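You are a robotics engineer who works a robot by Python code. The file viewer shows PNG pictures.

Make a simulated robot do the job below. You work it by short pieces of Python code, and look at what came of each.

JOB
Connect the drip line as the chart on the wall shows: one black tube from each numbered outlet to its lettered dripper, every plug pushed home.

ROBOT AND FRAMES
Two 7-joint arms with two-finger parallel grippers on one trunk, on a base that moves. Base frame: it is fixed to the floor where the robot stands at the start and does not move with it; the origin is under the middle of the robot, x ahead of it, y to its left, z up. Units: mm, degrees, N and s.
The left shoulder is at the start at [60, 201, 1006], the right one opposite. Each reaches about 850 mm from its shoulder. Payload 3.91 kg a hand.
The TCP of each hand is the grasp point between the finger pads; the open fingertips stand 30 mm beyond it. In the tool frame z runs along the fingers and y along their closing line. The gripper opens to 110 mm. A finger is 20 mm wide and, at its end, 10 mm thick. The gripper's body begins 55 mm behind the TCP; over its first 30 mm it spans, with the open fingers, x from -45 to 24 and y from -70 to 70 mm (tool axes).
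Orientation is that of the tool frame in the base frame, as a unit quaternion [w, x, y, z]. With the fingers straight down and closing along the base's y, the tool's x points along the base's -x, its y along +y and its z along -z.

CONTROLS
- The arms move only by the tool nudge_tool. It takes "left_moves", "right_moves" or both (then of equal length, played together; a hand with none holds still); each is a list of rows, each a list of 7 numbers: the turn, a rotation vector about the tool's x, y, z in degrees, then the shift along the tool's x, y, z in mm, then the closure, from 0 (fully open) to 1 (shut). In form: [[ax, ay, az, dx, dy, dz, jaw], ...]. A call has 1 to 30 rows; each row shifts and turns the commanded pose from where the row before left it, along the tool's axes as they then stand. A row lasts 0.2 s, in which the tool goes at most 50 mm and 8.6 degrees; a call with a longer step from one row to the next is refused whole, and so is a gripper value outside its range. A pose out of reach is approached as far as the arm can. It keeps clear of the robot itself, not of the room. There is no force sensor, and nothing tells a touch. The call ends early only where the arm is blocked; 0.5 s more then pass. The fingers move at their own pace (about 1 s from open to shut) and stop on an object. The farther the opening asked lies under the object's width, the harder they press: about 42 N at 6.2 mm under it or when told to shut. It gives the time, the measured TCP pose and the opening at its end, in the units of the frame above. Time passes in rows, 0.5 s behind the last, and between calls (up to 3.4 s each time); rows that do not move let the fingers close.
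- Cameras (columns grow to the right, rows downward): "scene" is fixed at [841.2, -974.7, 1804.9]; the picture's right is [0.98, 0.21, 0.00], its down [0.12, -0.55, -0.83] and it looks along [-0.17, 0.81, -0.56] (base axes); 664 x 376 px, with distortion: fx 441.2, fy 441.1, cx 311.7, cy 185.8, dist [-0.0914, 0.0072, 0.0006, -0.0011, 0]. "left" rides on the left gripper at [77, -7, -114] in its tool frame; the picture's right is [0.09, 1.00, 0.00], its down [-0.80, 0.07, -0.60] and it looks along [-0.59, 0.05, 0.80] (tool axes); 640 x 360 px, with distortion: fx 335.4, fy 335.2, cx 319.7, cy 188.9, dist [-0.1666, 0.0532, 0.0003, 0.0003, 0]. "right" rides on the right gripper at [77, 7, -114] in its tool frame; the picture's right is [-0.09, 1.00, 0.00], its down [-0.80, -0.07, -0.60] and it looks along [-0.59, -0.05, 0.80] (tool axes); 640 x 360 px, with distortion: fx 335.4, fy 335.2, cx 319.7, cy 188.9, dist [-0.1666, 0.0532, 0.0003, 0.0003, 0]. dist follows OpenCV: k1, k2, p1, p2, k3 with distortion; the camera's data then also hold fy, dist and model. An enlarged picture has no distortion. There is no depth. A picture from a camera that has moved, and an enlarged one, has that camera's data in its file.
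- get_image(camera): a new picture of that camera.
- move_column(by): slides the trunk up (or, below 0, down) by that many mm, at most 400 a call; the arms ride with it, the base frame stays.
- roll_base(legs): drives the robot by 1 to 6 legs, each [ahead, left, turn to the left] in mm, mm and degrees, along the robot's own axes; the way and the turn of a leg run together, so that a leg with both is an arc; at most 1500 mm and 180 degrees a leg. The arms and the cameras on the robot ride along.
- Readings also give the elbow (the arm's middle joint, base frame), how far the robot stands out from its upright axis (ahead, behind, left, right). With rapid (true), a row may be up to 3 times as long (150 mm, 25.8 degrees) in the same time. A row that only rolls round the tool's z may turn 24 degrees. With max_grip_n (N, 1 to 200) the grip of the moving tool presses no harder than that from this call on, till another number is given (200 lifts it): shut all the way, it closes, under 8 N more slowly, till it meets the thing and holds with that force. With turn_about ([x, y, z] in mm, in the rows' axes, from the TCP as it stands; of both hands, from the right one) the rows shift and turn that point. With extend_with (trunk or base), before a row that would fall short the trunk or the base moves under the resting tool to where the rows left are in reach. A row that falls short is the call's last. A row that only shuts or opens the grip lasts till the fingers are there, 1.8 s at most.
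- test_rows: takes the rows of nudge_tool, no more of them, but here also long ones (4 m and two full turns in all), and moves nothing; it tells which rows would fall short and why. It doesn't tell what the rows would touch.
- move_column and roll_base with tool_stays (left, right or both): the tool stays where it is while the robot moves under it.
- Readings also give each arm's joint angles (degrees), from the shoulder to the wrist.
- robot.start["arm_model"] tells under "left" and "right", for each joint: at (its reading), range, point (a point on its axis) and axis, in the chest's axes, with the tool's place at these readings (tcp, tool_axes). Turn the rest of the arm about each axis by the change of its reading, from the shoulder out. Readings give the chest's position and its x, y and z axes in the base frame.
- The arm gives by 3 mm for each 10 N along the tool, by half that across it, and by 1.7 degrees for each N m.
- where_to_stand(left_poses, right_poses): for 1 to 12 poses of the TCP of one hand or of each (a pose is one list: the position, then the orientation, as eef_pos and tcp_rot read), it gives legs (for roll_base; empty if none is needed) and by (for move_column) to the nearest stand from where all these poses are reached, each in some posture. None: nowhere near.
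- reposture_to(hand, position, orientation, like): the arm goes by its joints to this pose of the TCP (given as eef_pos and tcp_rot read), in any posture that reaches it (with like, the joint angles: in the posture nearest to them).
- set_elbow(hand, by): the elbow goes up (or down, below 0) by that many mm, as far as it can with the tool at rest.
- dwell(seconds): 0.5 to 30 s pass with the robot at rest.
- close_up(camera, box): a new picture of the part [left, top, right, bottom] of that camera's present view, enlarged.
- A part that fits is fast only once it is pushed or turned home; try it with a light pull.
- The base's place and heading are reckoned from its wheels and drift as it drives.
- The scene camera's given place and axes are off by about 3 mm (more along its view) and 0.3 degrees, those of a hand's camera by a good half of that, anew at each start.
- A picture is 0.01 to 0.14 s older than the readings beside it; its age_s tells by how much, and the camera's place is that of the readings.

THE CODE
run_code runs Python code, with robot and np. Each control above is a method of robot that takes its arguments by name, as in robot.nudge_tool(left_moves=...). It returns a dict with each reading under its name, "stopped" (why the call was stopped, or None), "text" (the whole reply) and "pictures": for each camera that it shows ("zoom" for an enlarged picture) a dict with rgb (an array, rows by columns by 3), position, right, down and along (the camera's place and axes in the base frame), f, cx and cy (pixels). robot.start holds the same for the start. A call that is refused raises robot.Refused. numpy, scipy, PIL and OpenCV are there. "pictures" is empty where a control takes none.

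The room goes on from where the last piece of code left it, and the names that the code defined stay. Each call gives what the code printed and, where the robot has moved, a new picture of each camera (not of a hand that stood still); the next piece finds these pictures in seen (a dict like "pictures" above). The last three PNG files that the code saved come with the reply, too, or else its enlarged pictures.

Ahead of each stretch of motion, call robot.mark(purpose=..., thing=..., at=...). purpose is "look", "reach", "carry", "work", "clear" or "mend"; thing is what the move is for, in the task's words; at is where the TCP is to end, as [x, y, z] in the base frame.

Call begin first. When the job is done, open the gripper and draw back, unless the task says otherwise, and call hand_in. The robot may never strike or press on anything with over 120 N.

Request:
begin()

```text
The code runs in /workdir/runs/start0.
clock: 0.0
left_eef_pos: [362.8, 488.3, 1147.9]
left_tcp_rot: [-0.001, 0.0, 1.0, -0.001]
left_opening: 110.0
left_joint angles: [24.1, 6.3, -2.5, 67.3, -17.7, 96.7, -30.2]
left_elbow: [92.6, 331.4, 1315.6]
right_eef_pos: [377.4, 21.4, 1182.3]
right_tcp_rot: [0.0, -0.001, 1.0, 0.0]
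right_opening: 109.9
right_joint angles: [-38.6, 27.1, 13.8, 66.7, -18.9, 102.5, 50.3]
right_elbow: [180.0, -214.1, 1319.7]
trunk travel left (down, up): [-450.0, 140.0]
robot x, y, heading: [-1.8, 2.8, 0.0]
stands out: [430.0, 287.0, 558.0, 297.0]
chest position: [1.2, 0.9, 1006.0]
chest axes: [[1.0, 0.0, -0.0014], [0.0, 1.0, -0.001], [0.0014, 0.001, 1.0]]
at 0 s; pictures: scene, right, left
```

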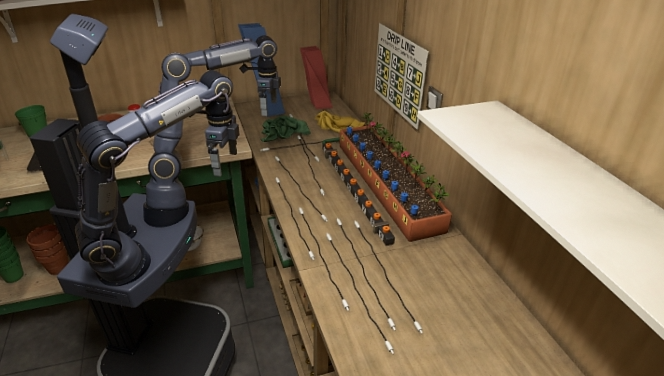

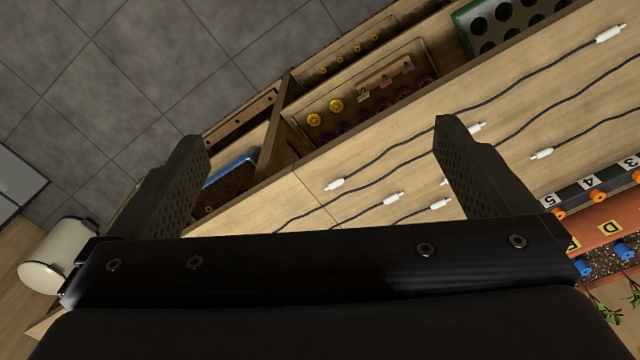

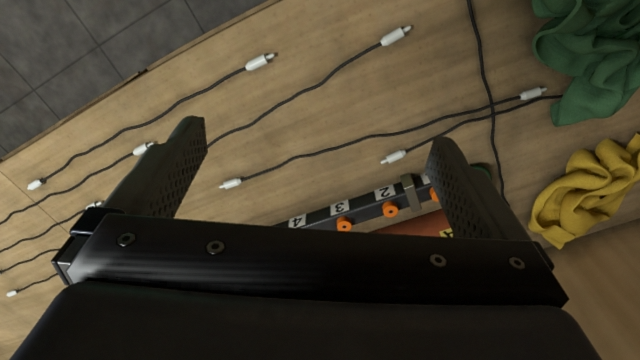

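```python
print(robot.start.keys())
for k,v in robot.start.items():
    if k not in('pictures',): print(k, v)
for k,v in robot.start['pictures'].items():
    print(k,{a:b for a,b in v.items() if a!='rgb'})
r=robot.close_up(camera='scene',box=[360,15,450,135])
r2=robot.close_up(camera='scene',box=[310,105,460,255])
r3=robot.close_up(camera='scene',box=[240,120,440,370])
print(r['text'])
```

```text
dict_keys(['stopped', 'text', 'clock', 'left_eef_pos', 'left_tcp_rot', 'left_opening', 'left_joint angles', 'left_elbow', 'right_eef_pos', 'right_tcp_rot', 'right_opening', 'right_joint angles', 'right_elbow', 'trunk travel left (down, up)', 'robot x, y, heading', 'stands out', 'chest position', 'chest axes', 'pictures', 'arm_model'])
stopped None
text clock: 0.0
left_eef_pos: [362.8, 488.3, 1147.9]
left_tcp_rot: [-0.001, 0.0, 1.0, -0.001]
left_opening: 110.0
left_joint angles: [24.1, 6.3, -2.5, 67.3, -17.7, 96.7, -30.2]
left_elbow: [92.6, 331.4, 1315.6]
right_eef_pos: [377.4, 21.4, 1182.3]
right_tcp_rot: [0.0, -0.001, 1.0, 0.0]
right_opening: 109.9
right_joint angles: [-38.6, 27.1, 13.8, 66.7, -18.9, 102.5, 50.3]
right_elbow: [180.0, -214.1, 1319.7]
trunk travel left (down, up): [-450.0, 140.0]
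robot x, y, heading: [-1.8, 2.8, 0.0]
stands out: [430.0, 287.0, 558.0, 297.0]
chest position: [1.2, 0.9, 1006.0]
chest axes: [[1.0, 0.0, -0.0014], [0.0, 1.0, -0.001], [0.0014, 0.001, 1.0]]
clock 0.0
left_eef_pos [362.8, 488.3, 1147.9]
left_tcp_rot [-0.001, 0.0, 1.0, -0.001]
left_opening 110.0
left_joint angles [24.1, 6.3, -2.5, 67.3, -17.7, 96.7, -30.2]
left_elbow [92.6, 331.4, 1315.6]
right_eef_pos [377.4, 21.4, 1182.3]
right_tcp_rot [0.0, -0.001, 1.0, 0.0]
right_opening 109.9
right_joint angles [-38.6, 27.1, 13.8, 66.7, -18.9, 102.5, 50.3]
right_elbow [180.0, -214.1, 1319.7]
trunk travel left (down, up) [-450.0, 140.0]
robot x, y, heading [-1.8, 2.8, 0.0]
stands out [430.0, 287.0, 558.0, 297.0]
chest position [1.2, 0.9, 1006.0]
chest axes [[1.0, 0.0, -0.0014], [0.0, 1.0, -0.001], [0.0014, 0.001, 1.0]]
arm_model {'left': {'at': [24.15, 6.31, -2.53, 67.3, -17.69, 96.74, -30.23], 'range': [[-129.0, 129.0], [-84.0, 118.0], [-147.0, 147.0], [2.0, 152.0], [-164.0, 164.0], [-115.0, 115.0], [-172.0, 172.0]], 'point': [[58.8, 145.3, -150.7], [58.6, 200.4, 0.5], [68.7, 239.1, 93.7], [92.1, 329.5, 311.1], [177.7, 379.4, 323.0], [359.7, 485.5, 348.4], [359.9, 485.6, 278.4]], 'axis': [[-0.0013, 0.3419, 0.9397], [-0.4087, 0.8575, -0.3126], [-0.0991, -0.3821, -0.9188], [-0.4483, 0.8414, -0.3016], [-0.8578, -0.4999, -0.1196], [-0.5035, 0.864, 0.0001], [-0.0018, -0.0011, 1.0]], 'slides': [False, False, False, False, False, False, False], 'tcp': [360.1, 485.7, 143.4], 'tool_axes': [[-1.0, -0.0001, -0.0018], [-0.0001, 1.0, 0.0011], [0.0018, 0.0011, -1.0]]}, 'right': {'at': [-38.62, 27.08, 13.8, 66.69, -18.93, 102.48, 50.27], 'range': [[-129.0, 129.0], [-84.0, 118.0], [-147.0, 147.0], [2.0, 152.0], [-164.0, 164.0], [-115.0, 115.0], [-172.0, 172.0]], 'point': [[58.8, -147.1, -151.0], [58.6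, -202.4, 0.1], [94.5, -206.4, 94.8], [178.4, -215.8, 315.9], [240.7, -140.9, 337.7], [373.2, 18.2, 384.0], [373.3, 18.4, 314.0]], 'axis': [[0.0013, 0.3439, -0.939], [-0.6245, 0.7337, 0.2678], [0.3544, -0.0394, 0.9343], [-0.7724, 0.5508, 0.3162], [0.6243, 0.75, 0.2184], [-0.7686, 0.6398, -0.0004], [0.0018, 0.0016, -1.0]], 'slides': [False, False, False, False, False, False, False], 'tcp': [373.5, 18.6, 179.0], 'tool_axes': [[-1.0, 0.0007, -0.0018], [0.0007, 1.0, 0.0016], [0.0018, 0.0016, -1.0]]}}
scene {'position': array([ 841.2, -974.7, 1804.9]), 'right': array([0.9783, 0.2071, 0.    ]), 'down': array([ 0.116 , -0.5477, -0.8286]), 'along': array([-0.1716,  0.8106, -0.5598]), 'f': 441.2, 'cx': 311.7, 'cy': 185.8, 'fy': 441.1, 'dist': array([-0.0914,  0.0072,  0.0006, -0.0011,  0.    ]), 'model': 'radial', 'age_s': 0.04}
right {'position': array([ 299.7,   28. , 1298.4]), 'right': array([ 0.0892,  0.9961, -0.001 ]), 'down': array([ 0.8022, -0.0712,  0.5928]), 'along': array([ 0.5903, -0.0536, -0.8053]), 'f': 335.4, 'cx': 319.7, 'cy': 188.9, 'fy': 335.2, 'dist': array([-0.1666,  0.0532,  0.0003,  0.0003,  0.    ]), 'model': 'radial', 'age_s': 0.023}
left {'position': array([ 285.9,  481.5, 1262. ]), 'right': array([-8.89e-02,  9.96e-01, -6.00e-04]), 'down': array([0.8007, 0.0718, 0.5947]), 'along': array([ 0.5923,  0.0523, -0.804 ]), 'f': 335.4, 'cx': 319.7, 'cy': 188.9, 'fy': 335.2, 'dist': array([-0.1666,  0.0532,  0.0003,  0.0003,  0.    ]), 'model': 'radial', 'age_s': 0.035}
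3.03 times; it has an f, cx and cy of its own
at 0 s; pictures: 002_zoom.png, 003_zoom.png, 004_zoom.png
```

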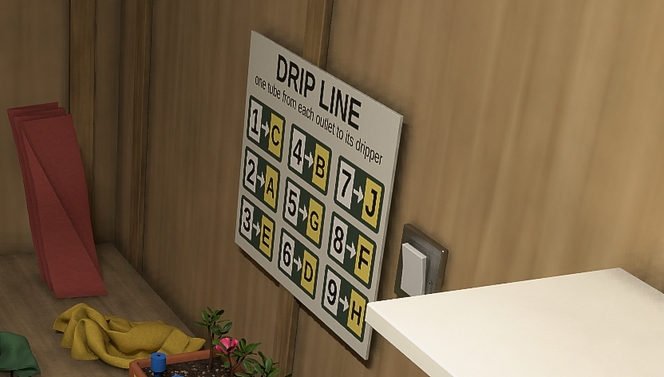

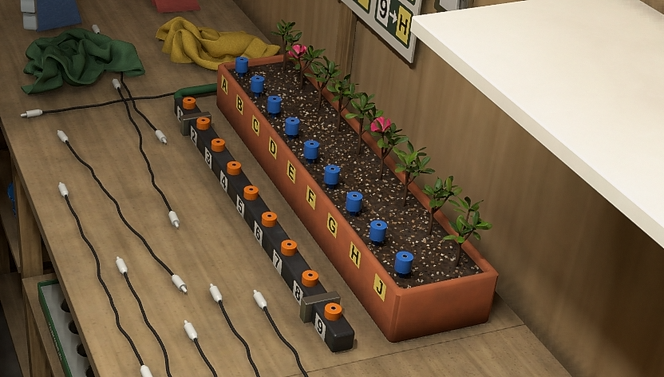

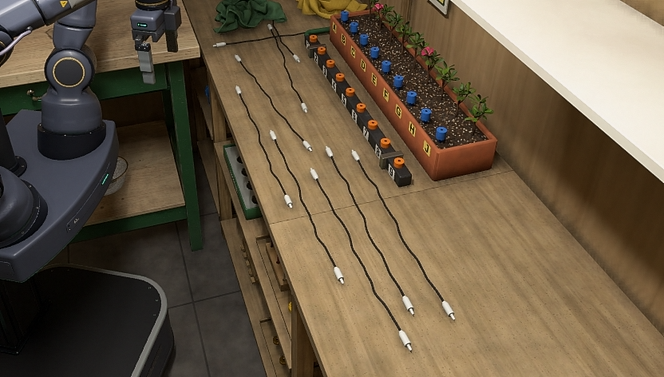

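```python
import cv2, pickle
from PIL import Image
Z={}
def cu(name,cam,box,scale=1):
    r=robot.close_up(camera=cam,box=box)
    p=r['pictures']['zoom']; Z[name]=p
    im=Image.fromarray(p['rgb'])
    if scale!=1: im=im.resize((int(im.width*scale),int(im.height*scale)),Image.LANCZOS)
    im.save(name+'.png')
    print(name,{a:b for a,b in p.items() if a!='rgb'},p['rgb'].shape)
    return p
cu('s_far','scene',[250,105,360,167],2)
cu('s_mid','scene',[265,160,375,222],2)
cu('s_mid2','scene',[285,205,395,267],2)
```

```text
s_far {'position': array([ 841.2, -974.7, 1804.9]), 'right': array([0.9783, 0.2071, 0.    ]), 'down': array([ 0.116 , -0.5477, -0.8286]), 'along': array([-0.1716,  0.8106, -0.5598]), 'f': 2650.8, 'cx': 372.2, 'cy': 489.0, 'age_s': 0.04} (377, 664, 3)
s_mid {'position': array([ 841.2, -974.7, 1804.9]), 'right': array([0.9783, 0.2071, 0.    ]), 'down': array([ 0.116 , -0.5477, -0.8286]), 'along': array([-0.1716,  0.8106, -0.5598]), 'f': 2657.5, 'cx': 281.6, 'cy': 156.9, 'age_s': 0.04} (377, 664, 3)
s_mid2 {'position': array([ 841.2, -974.7, 1804.9]), 'right': array([0.9783, 0.2071, 0.    ]), 'down': array([ 0.116 , -0.5477, -0.8286]), 'along': array([-0.1716,  0.8106, -0.5598]), 'f': 2646.3, 'cx': 160.7, 'cy': -114.5, 'age_s': 0.04} (377, 664, 3)
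at 0 s; pictures: s_far.png, s_mid.png, s_mid2.png
```

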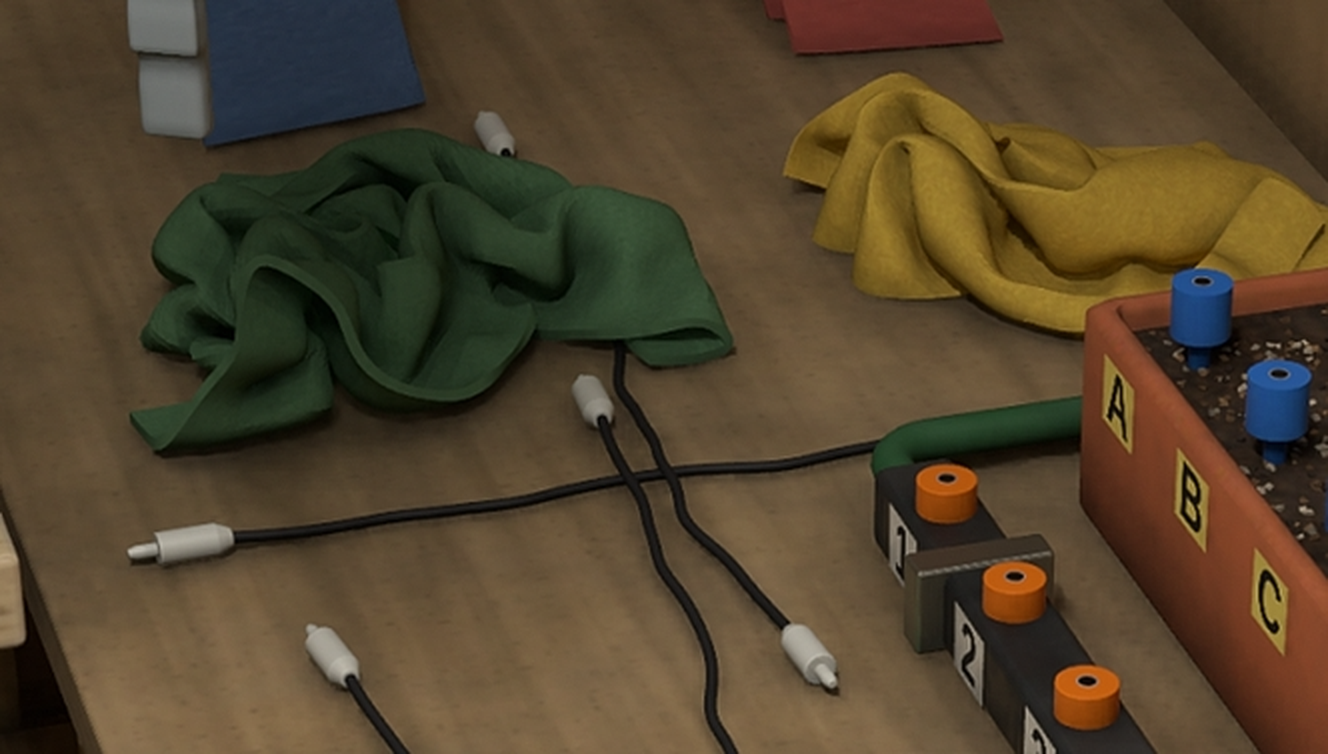

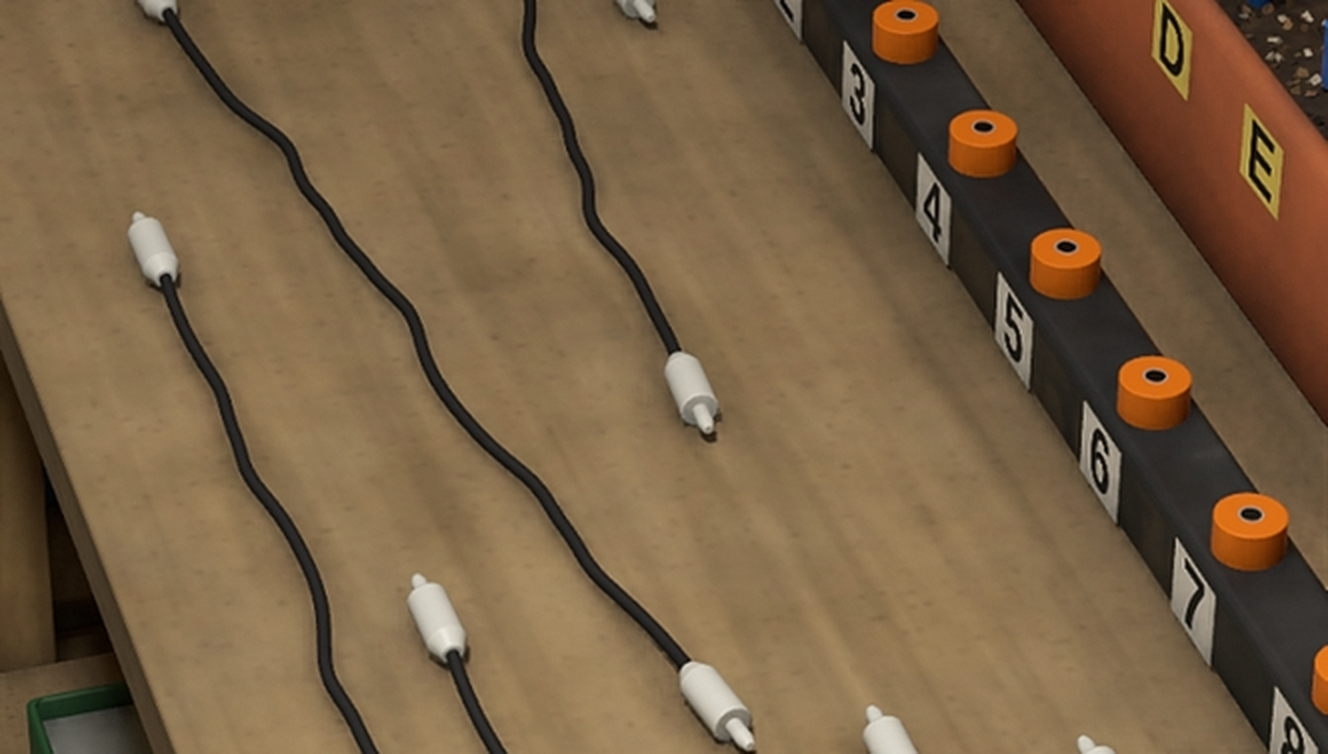

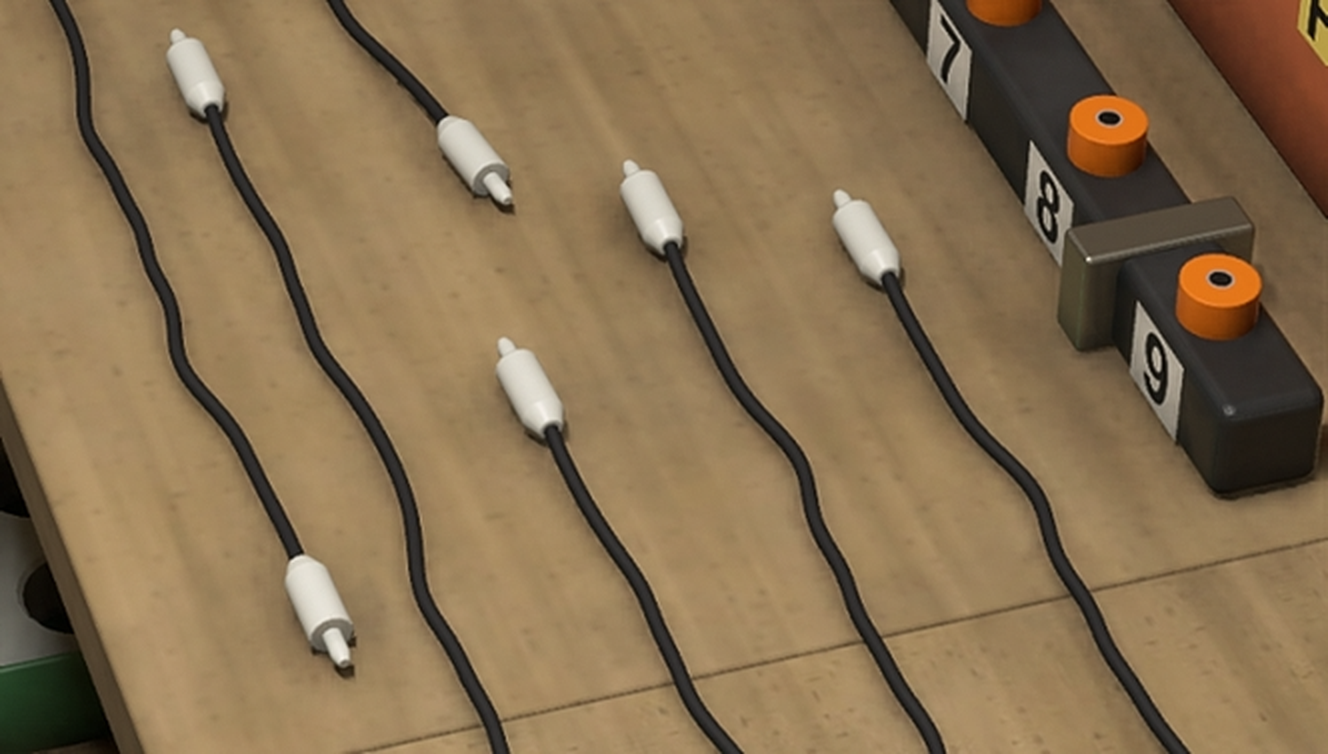

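```python
cu('l_a','left',[420,0,640,260],2)
cu('s_near','scene',[310,280,440,360],2)
cu('s_pl','scene',[330,105,460,180],2)
```

```text
l_a {'position': array([ 285.9,  481.5, 1262. ]), 'right': array([-8.89e-02,  9.96e-01, -6.00e-04]), 'down': array([0.8007, 0.0718, 0.5947]), 'along': array([ 0.5923,  0.0523, -0.804 ]), 'f': 402.6, 'cx': 170.5, 'cy': 260.9, 'age_s': 0.035} (358, 640, 3)
s_near {'position': array([ 841.2, -974.7, 1804.9]), 'right': array([0.9783, 0.2071, 0.    ]), 'down': array([ 0.116 , -0.5477, -0.8286]), 'along': array([-0.1716,  0.8106, -0.5598]), 'f': 1987.7, 'cx': 39.6, 'cy': -426.2, 'age_s': 0.04} (377, 664, 3)
s_pl {'position': array([ 841.2, -974.7, 1804.9]), 'right': array([0.9783, 0.2071, 0.    ]), 'down': array([ 0.116 , -0.5477, -0.8286]), 'along': array([-0.1716,  0.8106, -0.5598]), 'f': 2180.8, 'cx': -85.3, 'cy': 405.3, 'age_s': 0.04} (377, 664, 3)
at 0 s; pictures: l_a.png, s_near.png, s_pl.png
```

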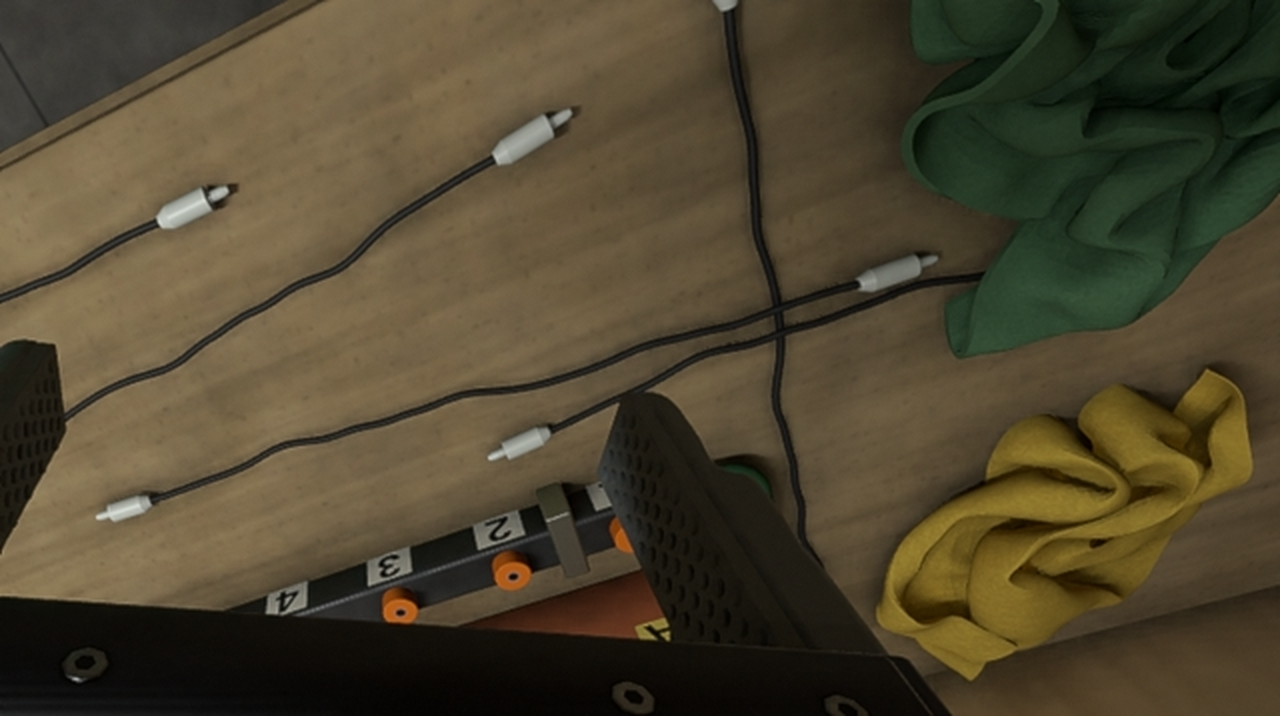

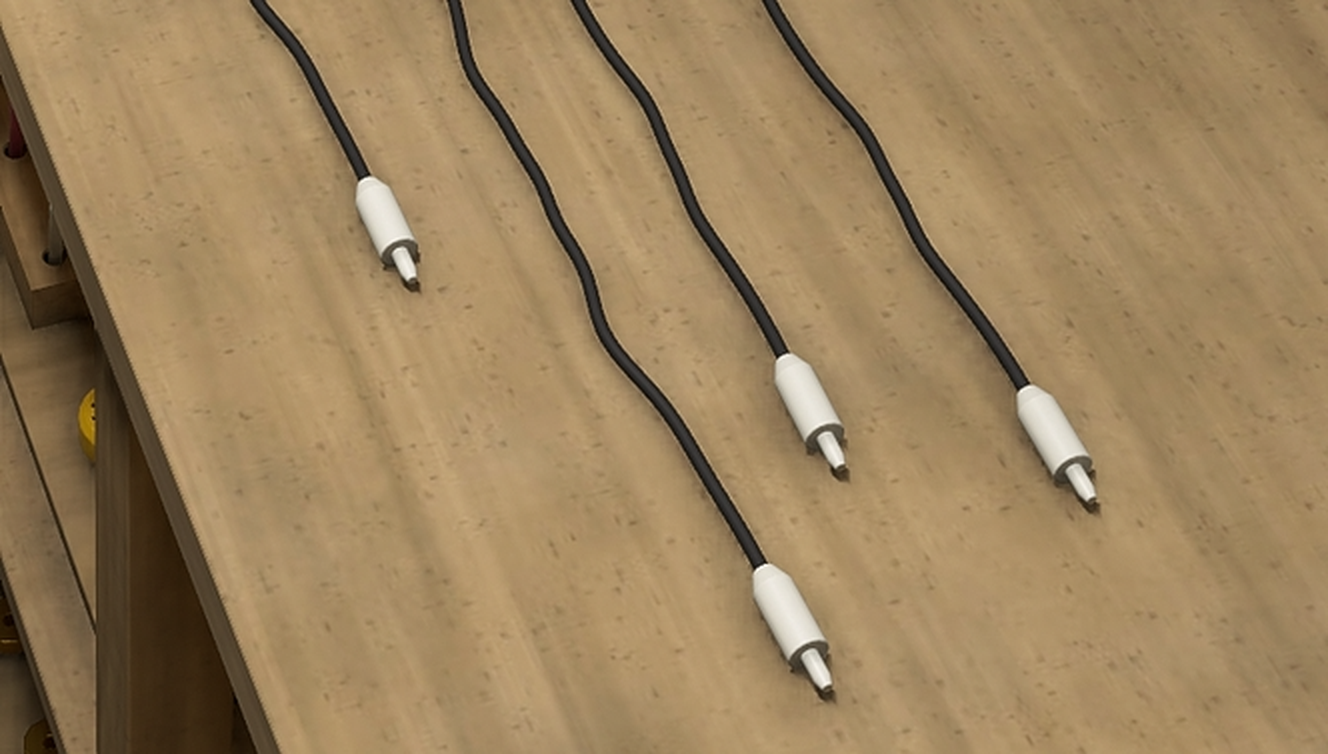

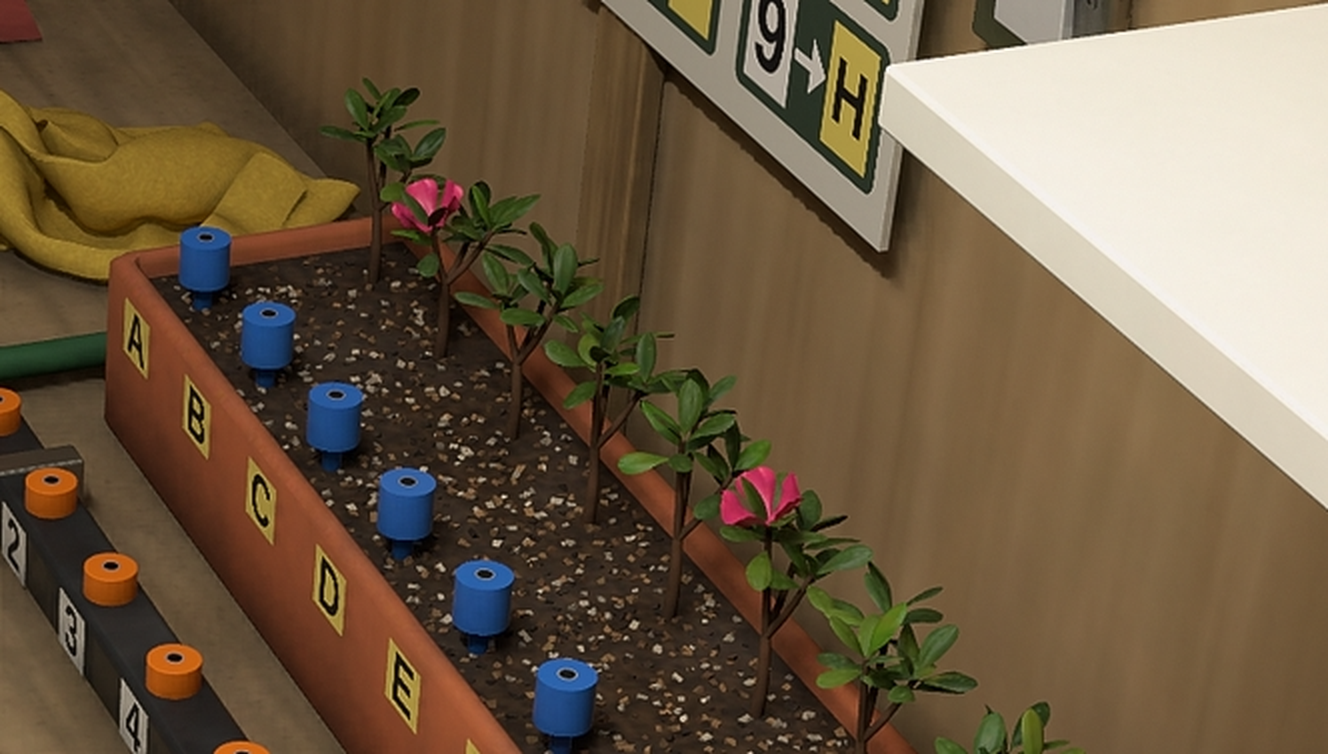

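```python
def ray(p,u,v):
    fx=p['f']; fy=p.get('fy',fx)
    if p.get('dist') is not None:
        K=np.array([[fx,0,p['cx']],[0,fy,p['cy']],[0,0,1.]])
        x,y=cv2.undistortPointsIter(np.array([[[u,v]]],float),K,np.array(p['dist'],float),None,None,(3,50,1e-9))[0,0]
    else:
        x=(u-p['cx'])/fx; y=(v-p['cy'])/fy
    d=x*np.array(p['right'])+y*np.array(p['down'])+np.array(p['along'])
    return np.array(p['position'],float), d/np.linalg.norm(d)
def proj(p,P):
    P=np.atleast_2d(P)-p['position']
    x=P@p['right'];y=P@p['down'];z=P@p['along']
    x=x/z;y=y/z
    fx=p['f']; fy=p.get('fy',fx)
    if p.get('dist') is not None:
        k1,k2,p1,p2,k3=p['dist']; r2=x*x+y*y; g=1+k1*r2+k2*r2*r2+k3*r2**3
        x,y=x*g+2*p1*x*y+p2*(r2+2*x*x), y*g+p1*(r2+2*y*y)+2*p2*x*y
    return np.squeeze(np.c_[fx*x+p['cx'],fy*y+p['cy']])
def onz(p,u,v,z):
    o,d=ray(p,u,v); return o+d*(z-o[2])/d[2]
def tri(*rs):
    A=np.zeros((3,3));b=np.zeros(3)
    for o,d in rs:
        M=np.eye(3)-np.outer(d,d);A+=M;b+=M@o
    X=np.linalg.solve(A,b)
    return X,[round(float(np.linalg.norm(np.cross(X-o,d))),2) for o,d in rs]
def R2(name,u,v,s=2): return ray(Z[name],(u+.5)/s-.5,(v+.5)/s-.5)
np.set_printoptions(precision=1,suppress=True)
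print('T2 crossing',tri(R2('s_far',636,480),R2('l_a',778,309)))
print('T3 far plug',tri(R2('s_far',593,398),R2('l_a',892,273)))
print('T1 near plug',tri(R2('s_far',808,654),R2('l_a',526,442)))
print('T4 far plug',tri(R2('s_far',332,656),R2('l_a',525,139)))
print('T5 far plug',tri(R2('s_mid',153,250),R2('l_a',184,209)))
print('T3 near plug',tri(R2('s_mid',691,388),R2('l_a',130,508)))
print('o2',tri(R2('s_far',1015,576),R2('l_a',512,576)))
print('o3',tri(R2('s_far',1087,681),R2('l_a',400,612)))
cu('r_a','right',[520,140,640,290],2)
cu('r_b','right',[310,150,460,235],2)
cu('r_c','right',[460,10,640,170],2)
```

```text
T2 crossing (array([434.3, 734.9, 841.6]), [3.73, 3.73])
T3 far plug (array([407.2, 781. , 849.7]), [3.48, 3.48])
T1 near plug (array([525.3, 614.7, 846.8]), [2.8, 2.8])
T4 far plug (array([361. , 575.9, 849.3]), [2.85, 2.85])
T5 far plug (array([407.2, 414.8, 850.2]), [2.84, 2.84])
T3 near plug (array([594.2, 375.4, 848.3]), [2.52, 2.52])
o2 (array([598.2, 615.7, 885.8]), [3.38, 3.38])
o3 (array([633.9, 551. , 885.8]), [3.12, 3.12])
r_a {'position': array([ 299.7,   28. , 1298.4]), 'right': array([ 0.1,  1. , -0. ]), 'down': array([ 0.8, -0.1,  0.6]), 'along': array([ 0.6, -0.1, -0.8]), 'f': 700.6, 'cx': -177.0, 'cy': 116.7, 'age_s': 0.023} (358, 640, 3)
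r_b {'position': array([ 299.7,   28. , 1298.4]), 'right': array([ 0.1,  1. , -0. ]), 'down': array([ 0.8, -0.1,  0.6]), 'along': array([ 0.6, -0.1, -0.8]), 'f': 1369.3, 'cx': 44.1, 'cy': 163.9, 'age_s': 0.023} (358, 640, 3)
r_c {'position': array([ 299.7,   28. , 1298.4]), 'right': array([ 0.1,  1. , -0. ]), 'down': array([ 0.8, -0.1,  0.6]), 'along': array([ 0.6, -0.1, -0.8]), 'f': 644.8, 'cx': -111.9, 'cy': 395.9, 'age_s': 0.023} (358, 640, 3)
at 0 s; pictures: r_a.png, r_b.png, r_c.png
```

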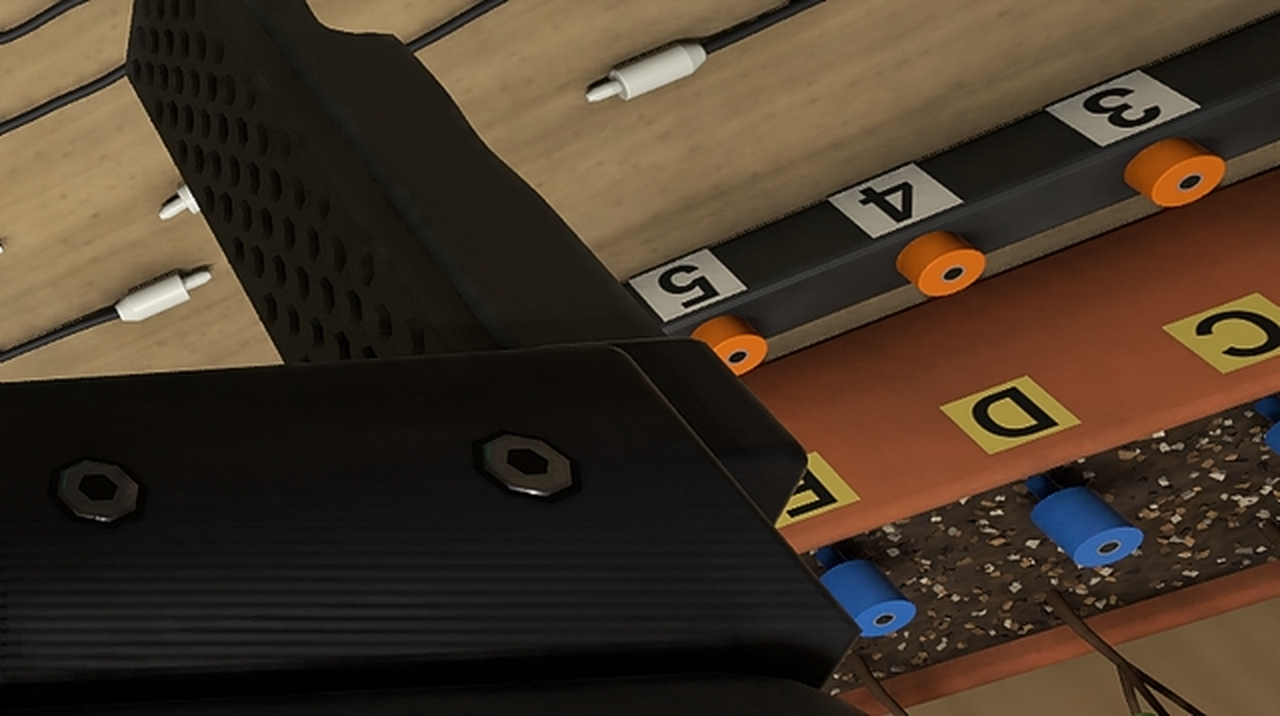

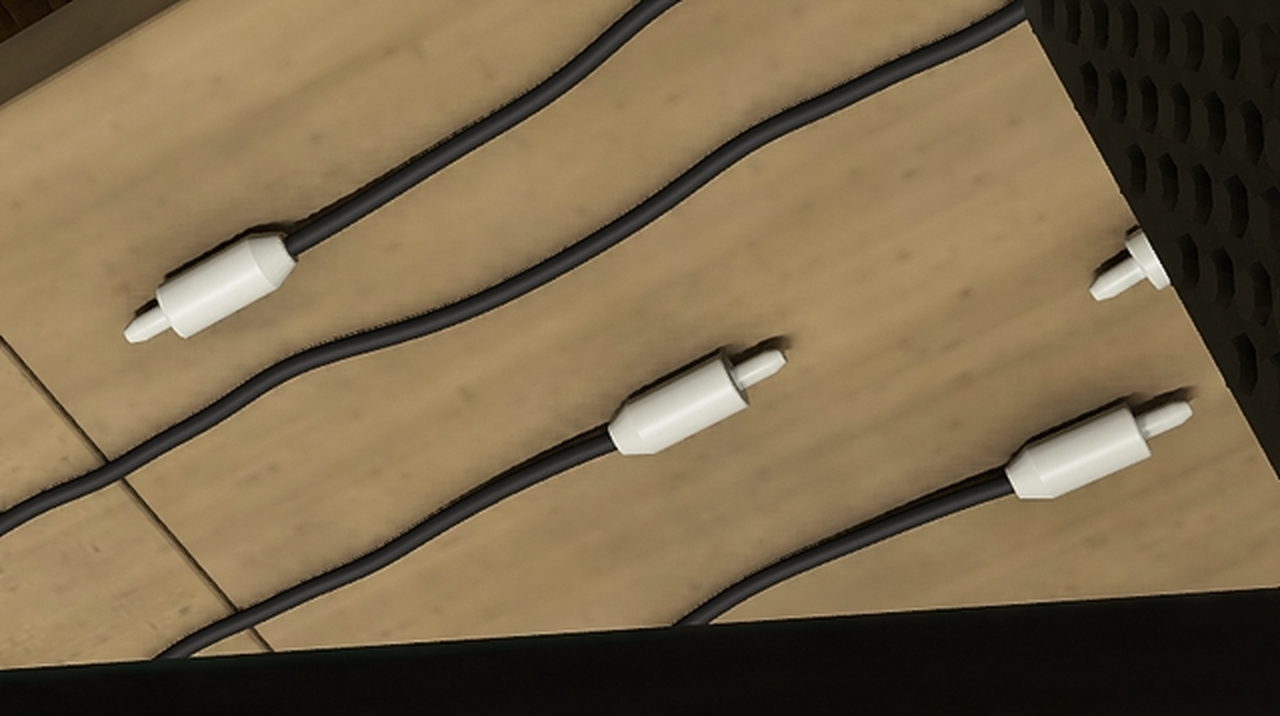

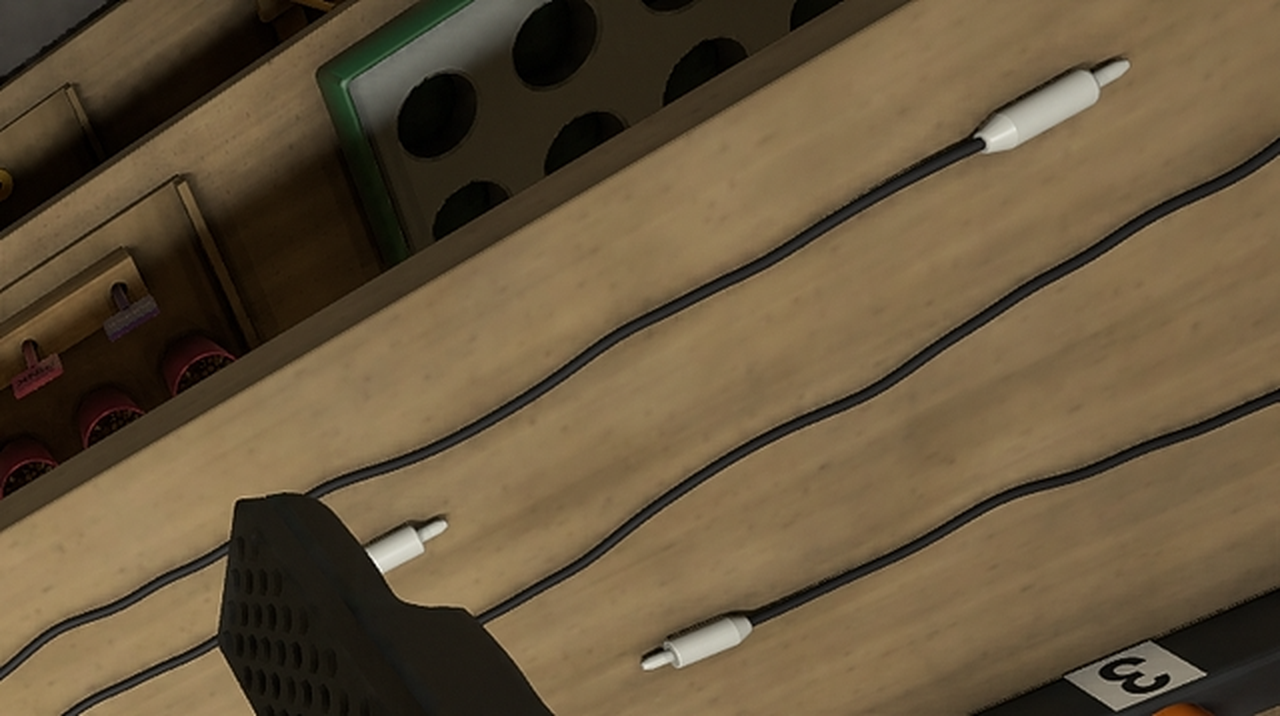

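```python
np.set_printoptions(precision=2,suppress=True)
print('T5 far plug',tri(R2('s_mid',153,250),R2('r_c',1040,109)),tri(R2('l_a',184,209),R2('r_c',1040,109)))
print('T3 near plug',tri(R2('s_mid',691,388),R2('r_a',663,70)),tri(R2('l_a',130,508),R2('r_a',663,70)))
print('T5 near plug',tri(R2('s_mid2',321,604),R2('r_b',226,283)))
print('T7 far plug',tri(R2('s_mid2',531,392),R2('r_b',679,405)))
print('T8 far plug',tri(R2('s_mid2',653,210),R2('r_b',1078,454)))
print('o3',tri(R2('s_far',1087,681),R2('r_a',1190,181)),tri(R2('l_a',400,612),R2('r_a',1190,181)))
print('o4',tri(R2('s_mid',984,127),R2('r_a',953,273)))
print('o5',tri(R2('s_mid',1066,247),R2('r_a',738,357)))
print('dD',tri(R2('s_pl',408,482),R2('r_a',1109,548)))
print('dE',tri(R2('s_pl',485,574),R2('r_a',884,619)))
def O2(name,u,v,z,s=2): return onz(Z[name],(u+.5)/s-.5,(v+.5)/s-.5,z)
zc=849
pts=[(787,357),(738,378),(638,428),(611,439)]
P=[O2('r_b',*p,zc) for p in pts]
print([np.linalg.norm(p-P[0]) for p in P])
print(np.linalg.norm(O2('r_b',625,399,zc)-O2('r_b',651,453,zc)),np.linalg.norm(O2('r_b',727,353,zc)-O2('r_b',749,404,zc)))
```

```text
T5 far plug (array([404.98, 422.98, 842.13]), [3.63, 3.63]) (array([402.9 , 413.49, 849.09]), [1.84, 1.84])
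T3 near plug (array([593.81, 383.16, 842.45]), [2.1, 2.1]) (array([588.25, 375.19, 850.54]), [1.22, 1.22])
T5 near plug (array([625.97,  28.57, 845.68]), [3.33, 3.33])
T7 far plug (array([665.42, 121.67, 846.48]), [3.58, 3.58])
T8 far plug (array([686.11, 206.85, 846.64]), [3.63, 3.63])
o3 (array([634.03, 559.93, 880.29]), [2.59, 2.59]) (array([628.01, 548.79, 886.63]), [0.99, 0.99])
o4 (array([669.8 , 493.06, 881.44]), [2.8, 2.8])
o5 (array([705.38, 426.52, 882.39]), [2.65, 2.65])
dD (array([753.63, 538.95, 946.39]), [2.24, 2.24])
dE (array([789.31, 472.89, 946.86]), [2.61, 2.61])
[np.float64(0.0), np.float64(10.76557468592293), np.float64(33.93499726280524), np.float64(40.00249044376241)]
16.079966864672166 14.71844092775132
at 0 s; pictures: none, as the robot has not moved
```

```python
th=np.radians(28.5)
Nn=np.array([np.cos(th),np.sin(th),0]);Uu=np.array([-np.sin(th),np.cos(th),0]);Zz=np.array([0,0,1.])
B=np.c_[Nn,Uu,Zz]
def b2w(p): return np.asarray(p,float)@B.T
def w2b(p): return np.asarray(p,float)@B
def topview(pics,z,X0,X1,Y0,Y1,s=1.0,name='top.png',grid=100):
    W=int((Y1-Y0)*s);H=int((X1-X0)*s)
    yy,xx=np.meshgrid(Y1-np.arange(W)/s,X1-np.arange(H)/s)
    P=b2w(np.c_[xx.ravel(),yy.ravel(),np.full(xx.size,z)])
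    out=np.zeros((H,W,3),np.uint8)
    for p in pics:
        uv=proj(p,P).astype(np.float32).reshape(H,W,2)
        im=cv2.remap(p['rgb'],uv[...,0],uv[...,1],cv2.INTER_CUBIC)
        h,w=p['rgb'].shape[:2]
        m=(uv[...,0]>0)&(uv[...,0]<w-1)&(uv[...,1]>0)&(uv[...,1]<h-1)&(((P-p['position'])@p['along']).reshape(H,W)>0)
        out[m]=im[m]
    if grid:
        for X in range(int(np.ceil(X0/grid))*grid,int(X1),grid):
            r=int((X1-X)*s); out[r:r+1,::3]=(0,255,255); cv2.putText(out,str(X),(2,r-2),0,.4,(255,255,0),1)
        for Y in range(int(np.ceil(Y0/grid))*grid,int(Y1),grid):
            c=int((Y1-Y)*s); out[::3,c:c+1]=(0,255,255); cv2.putText(out,str(Y),(c+2,12),0,.4,(255,255,0),1)
    Image.fromarray(out).save(name)
S0=robot.start['pictures']['scene']
topview([S0,Z['s_far'],Z['s_mid'],Z['s_mid2'],Z['s_near']],846,300,1200,-800,1100,0.75)
topview([S0],0,-500,700,-700,900,0.6,'floor.png')
cu('s_rob','scene',[40,150,340,376],2)
```

```text
s_rob {'position': array([ 841.2, -974.7, 1804.9]), 'right': array([0.98, 0.21, 0.  ]), 'down': array([ 0.12, -0.55, -0.83]), 'along': array([-0.17,  0.81, -0.56]), 'f': 698.9, 'cx': 535.9, 'cy': 58.9, 'age_s': 0.04} (377, 664, 3)
at 0 s; pictures: top.png, floor.png, s_rob.png
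```

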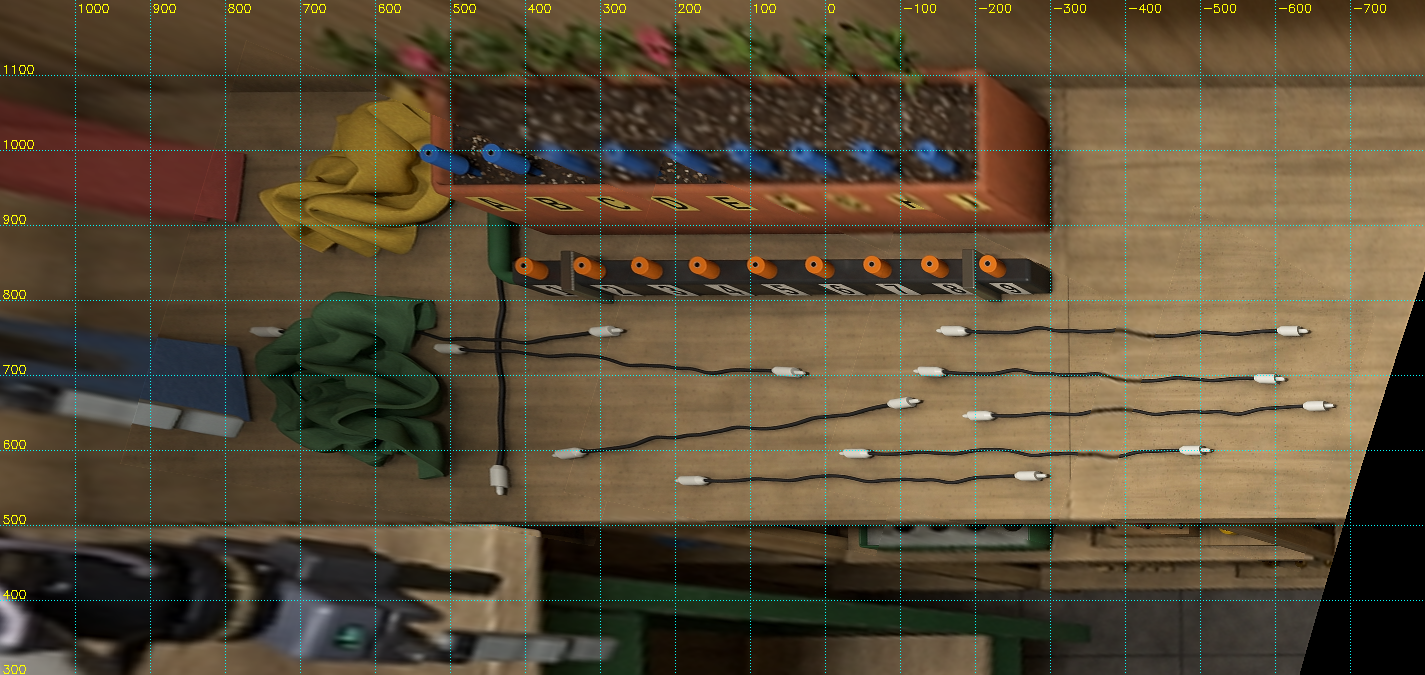

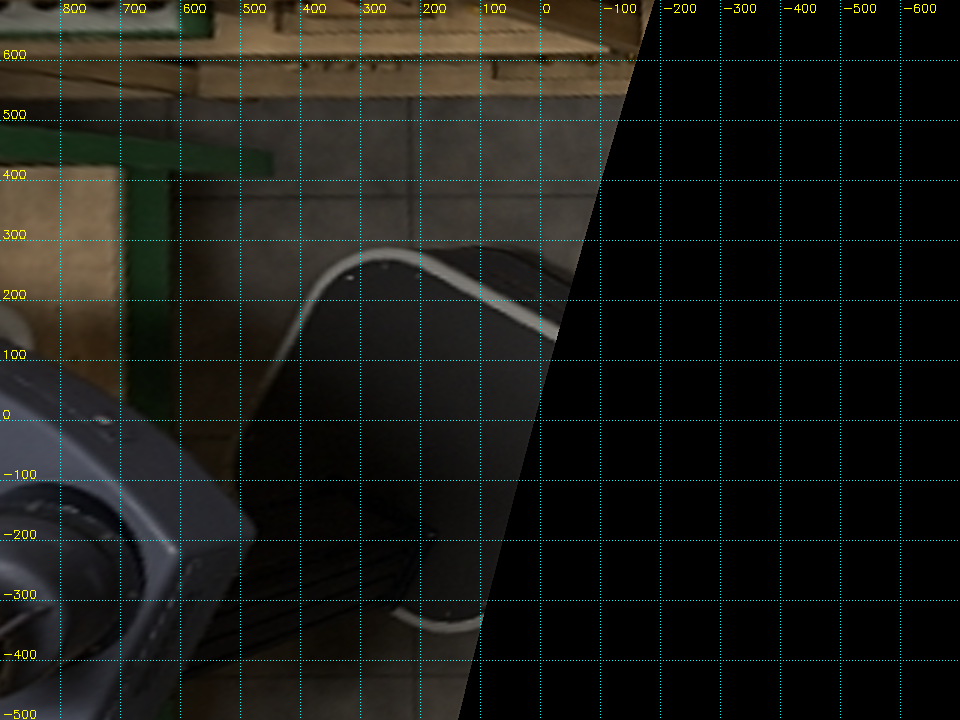

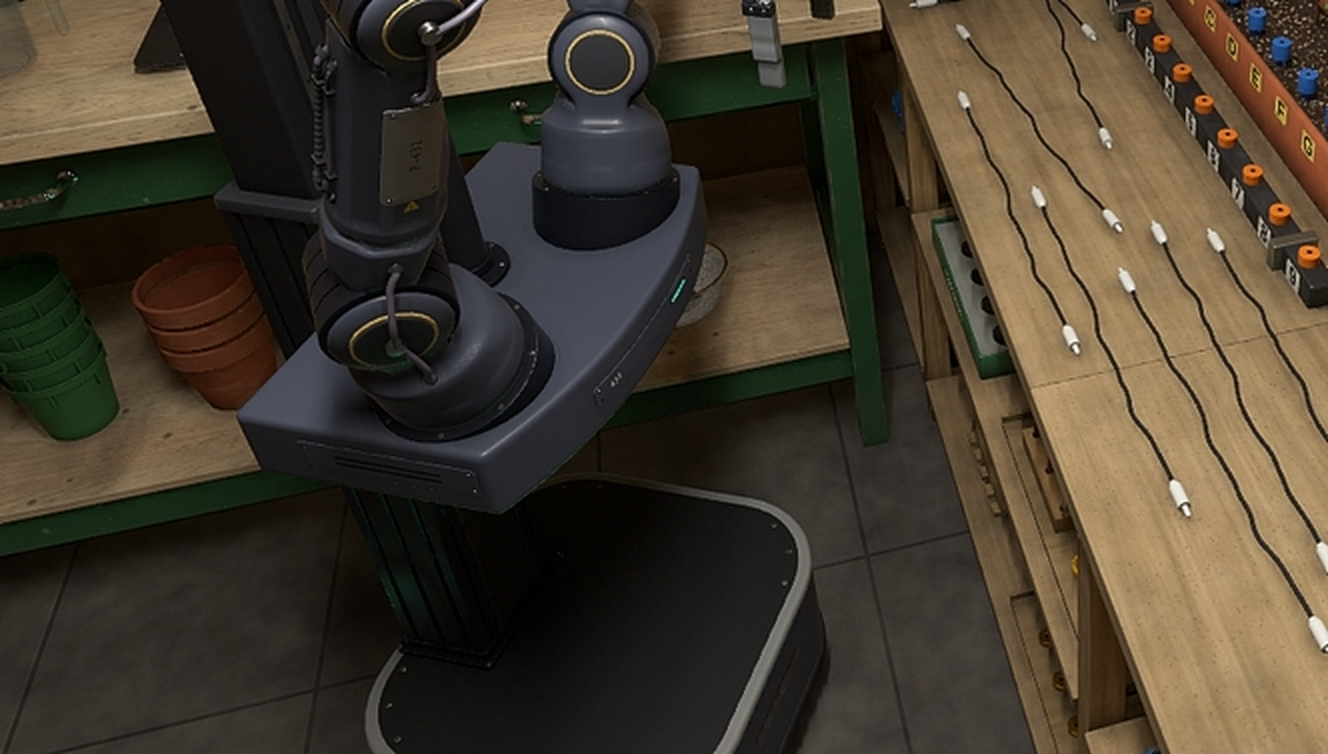

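```python
cu('s_rh','scene',[165,65,275,180],2)
cu('r_f','right',[400,95,580,235],2)
cu('s_chart','scene',[370,20,440,135],2)
# shelf corners: wall at X=1080
for uv in [(497,101),(418,112),(664,198),(664,278)]:
    o,d=ray(S0,*uv);ob=w2b(o);db=w2b(d)
    print(uv,'on wall',ob+db*(1080-ob[0])/db[0])
o,d=ray(S0,497,101);ob=w2b(o);db=w2b(d);zs=(ob+db*(1080-ob[0])/db[0])[2]
print(w2b(onz(S0,418,112,zs)),w2b(onz(S0,664,278,zs)))
```

```text
s_rh {'position': array([ 841.2, -974.7, 1804.9]), 'right': array([0.98, 0.21, 0.  ]), 'down': array([ 0.12, -0.55, -0.83]), 'along': array([-0.17,  0.81, -0.56]), 'f': 1418.4, 'cx': 630.7, 'cy': 395.3, 'age_s': 0.04} (377, 664, 3)
r_f {'position': array([ 299.7,   28. , 1298.4]), 'right': array([ 0.09,  1.  , -0.  ]), 'down': array([ 0.8 , -0.07,  0.59]), 'along': array([ 0.59, -0.05, -0.81]), 'f': 771.9, 'cx': -107.1, 'cy': 241.1, 'age_s': 0.023} (358, 640, 3)
s_chart {'position': array([ 841.2, -974.7, 1804.9]), 'right': array([0.98, 0.21, 0.  ]), 'down': array([ 0.12, -0.55, -0.83]), 'along': array([-0.17,  0.81, -0.56]), 'f': 1400.5, 'cx': 30.6, 'cy': 538.4, 'age_s': 0.04} (377, 664, 3)
(497, 101) on wall [1080.   -335.11 1333.72]
(418, 112) on wall [1080.     67.22 1122.64]
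(664, 198) on wall [1080.   -847.49 1357.05]
(664, 278) on wall [1080.   -919.84 1217.96]
[ 830.69 -342.77 1333.72] [ 921.07 -986.53 1333.72]
at 0 s; pictures: s_rh.png, r_f.png, s_chart.png
```

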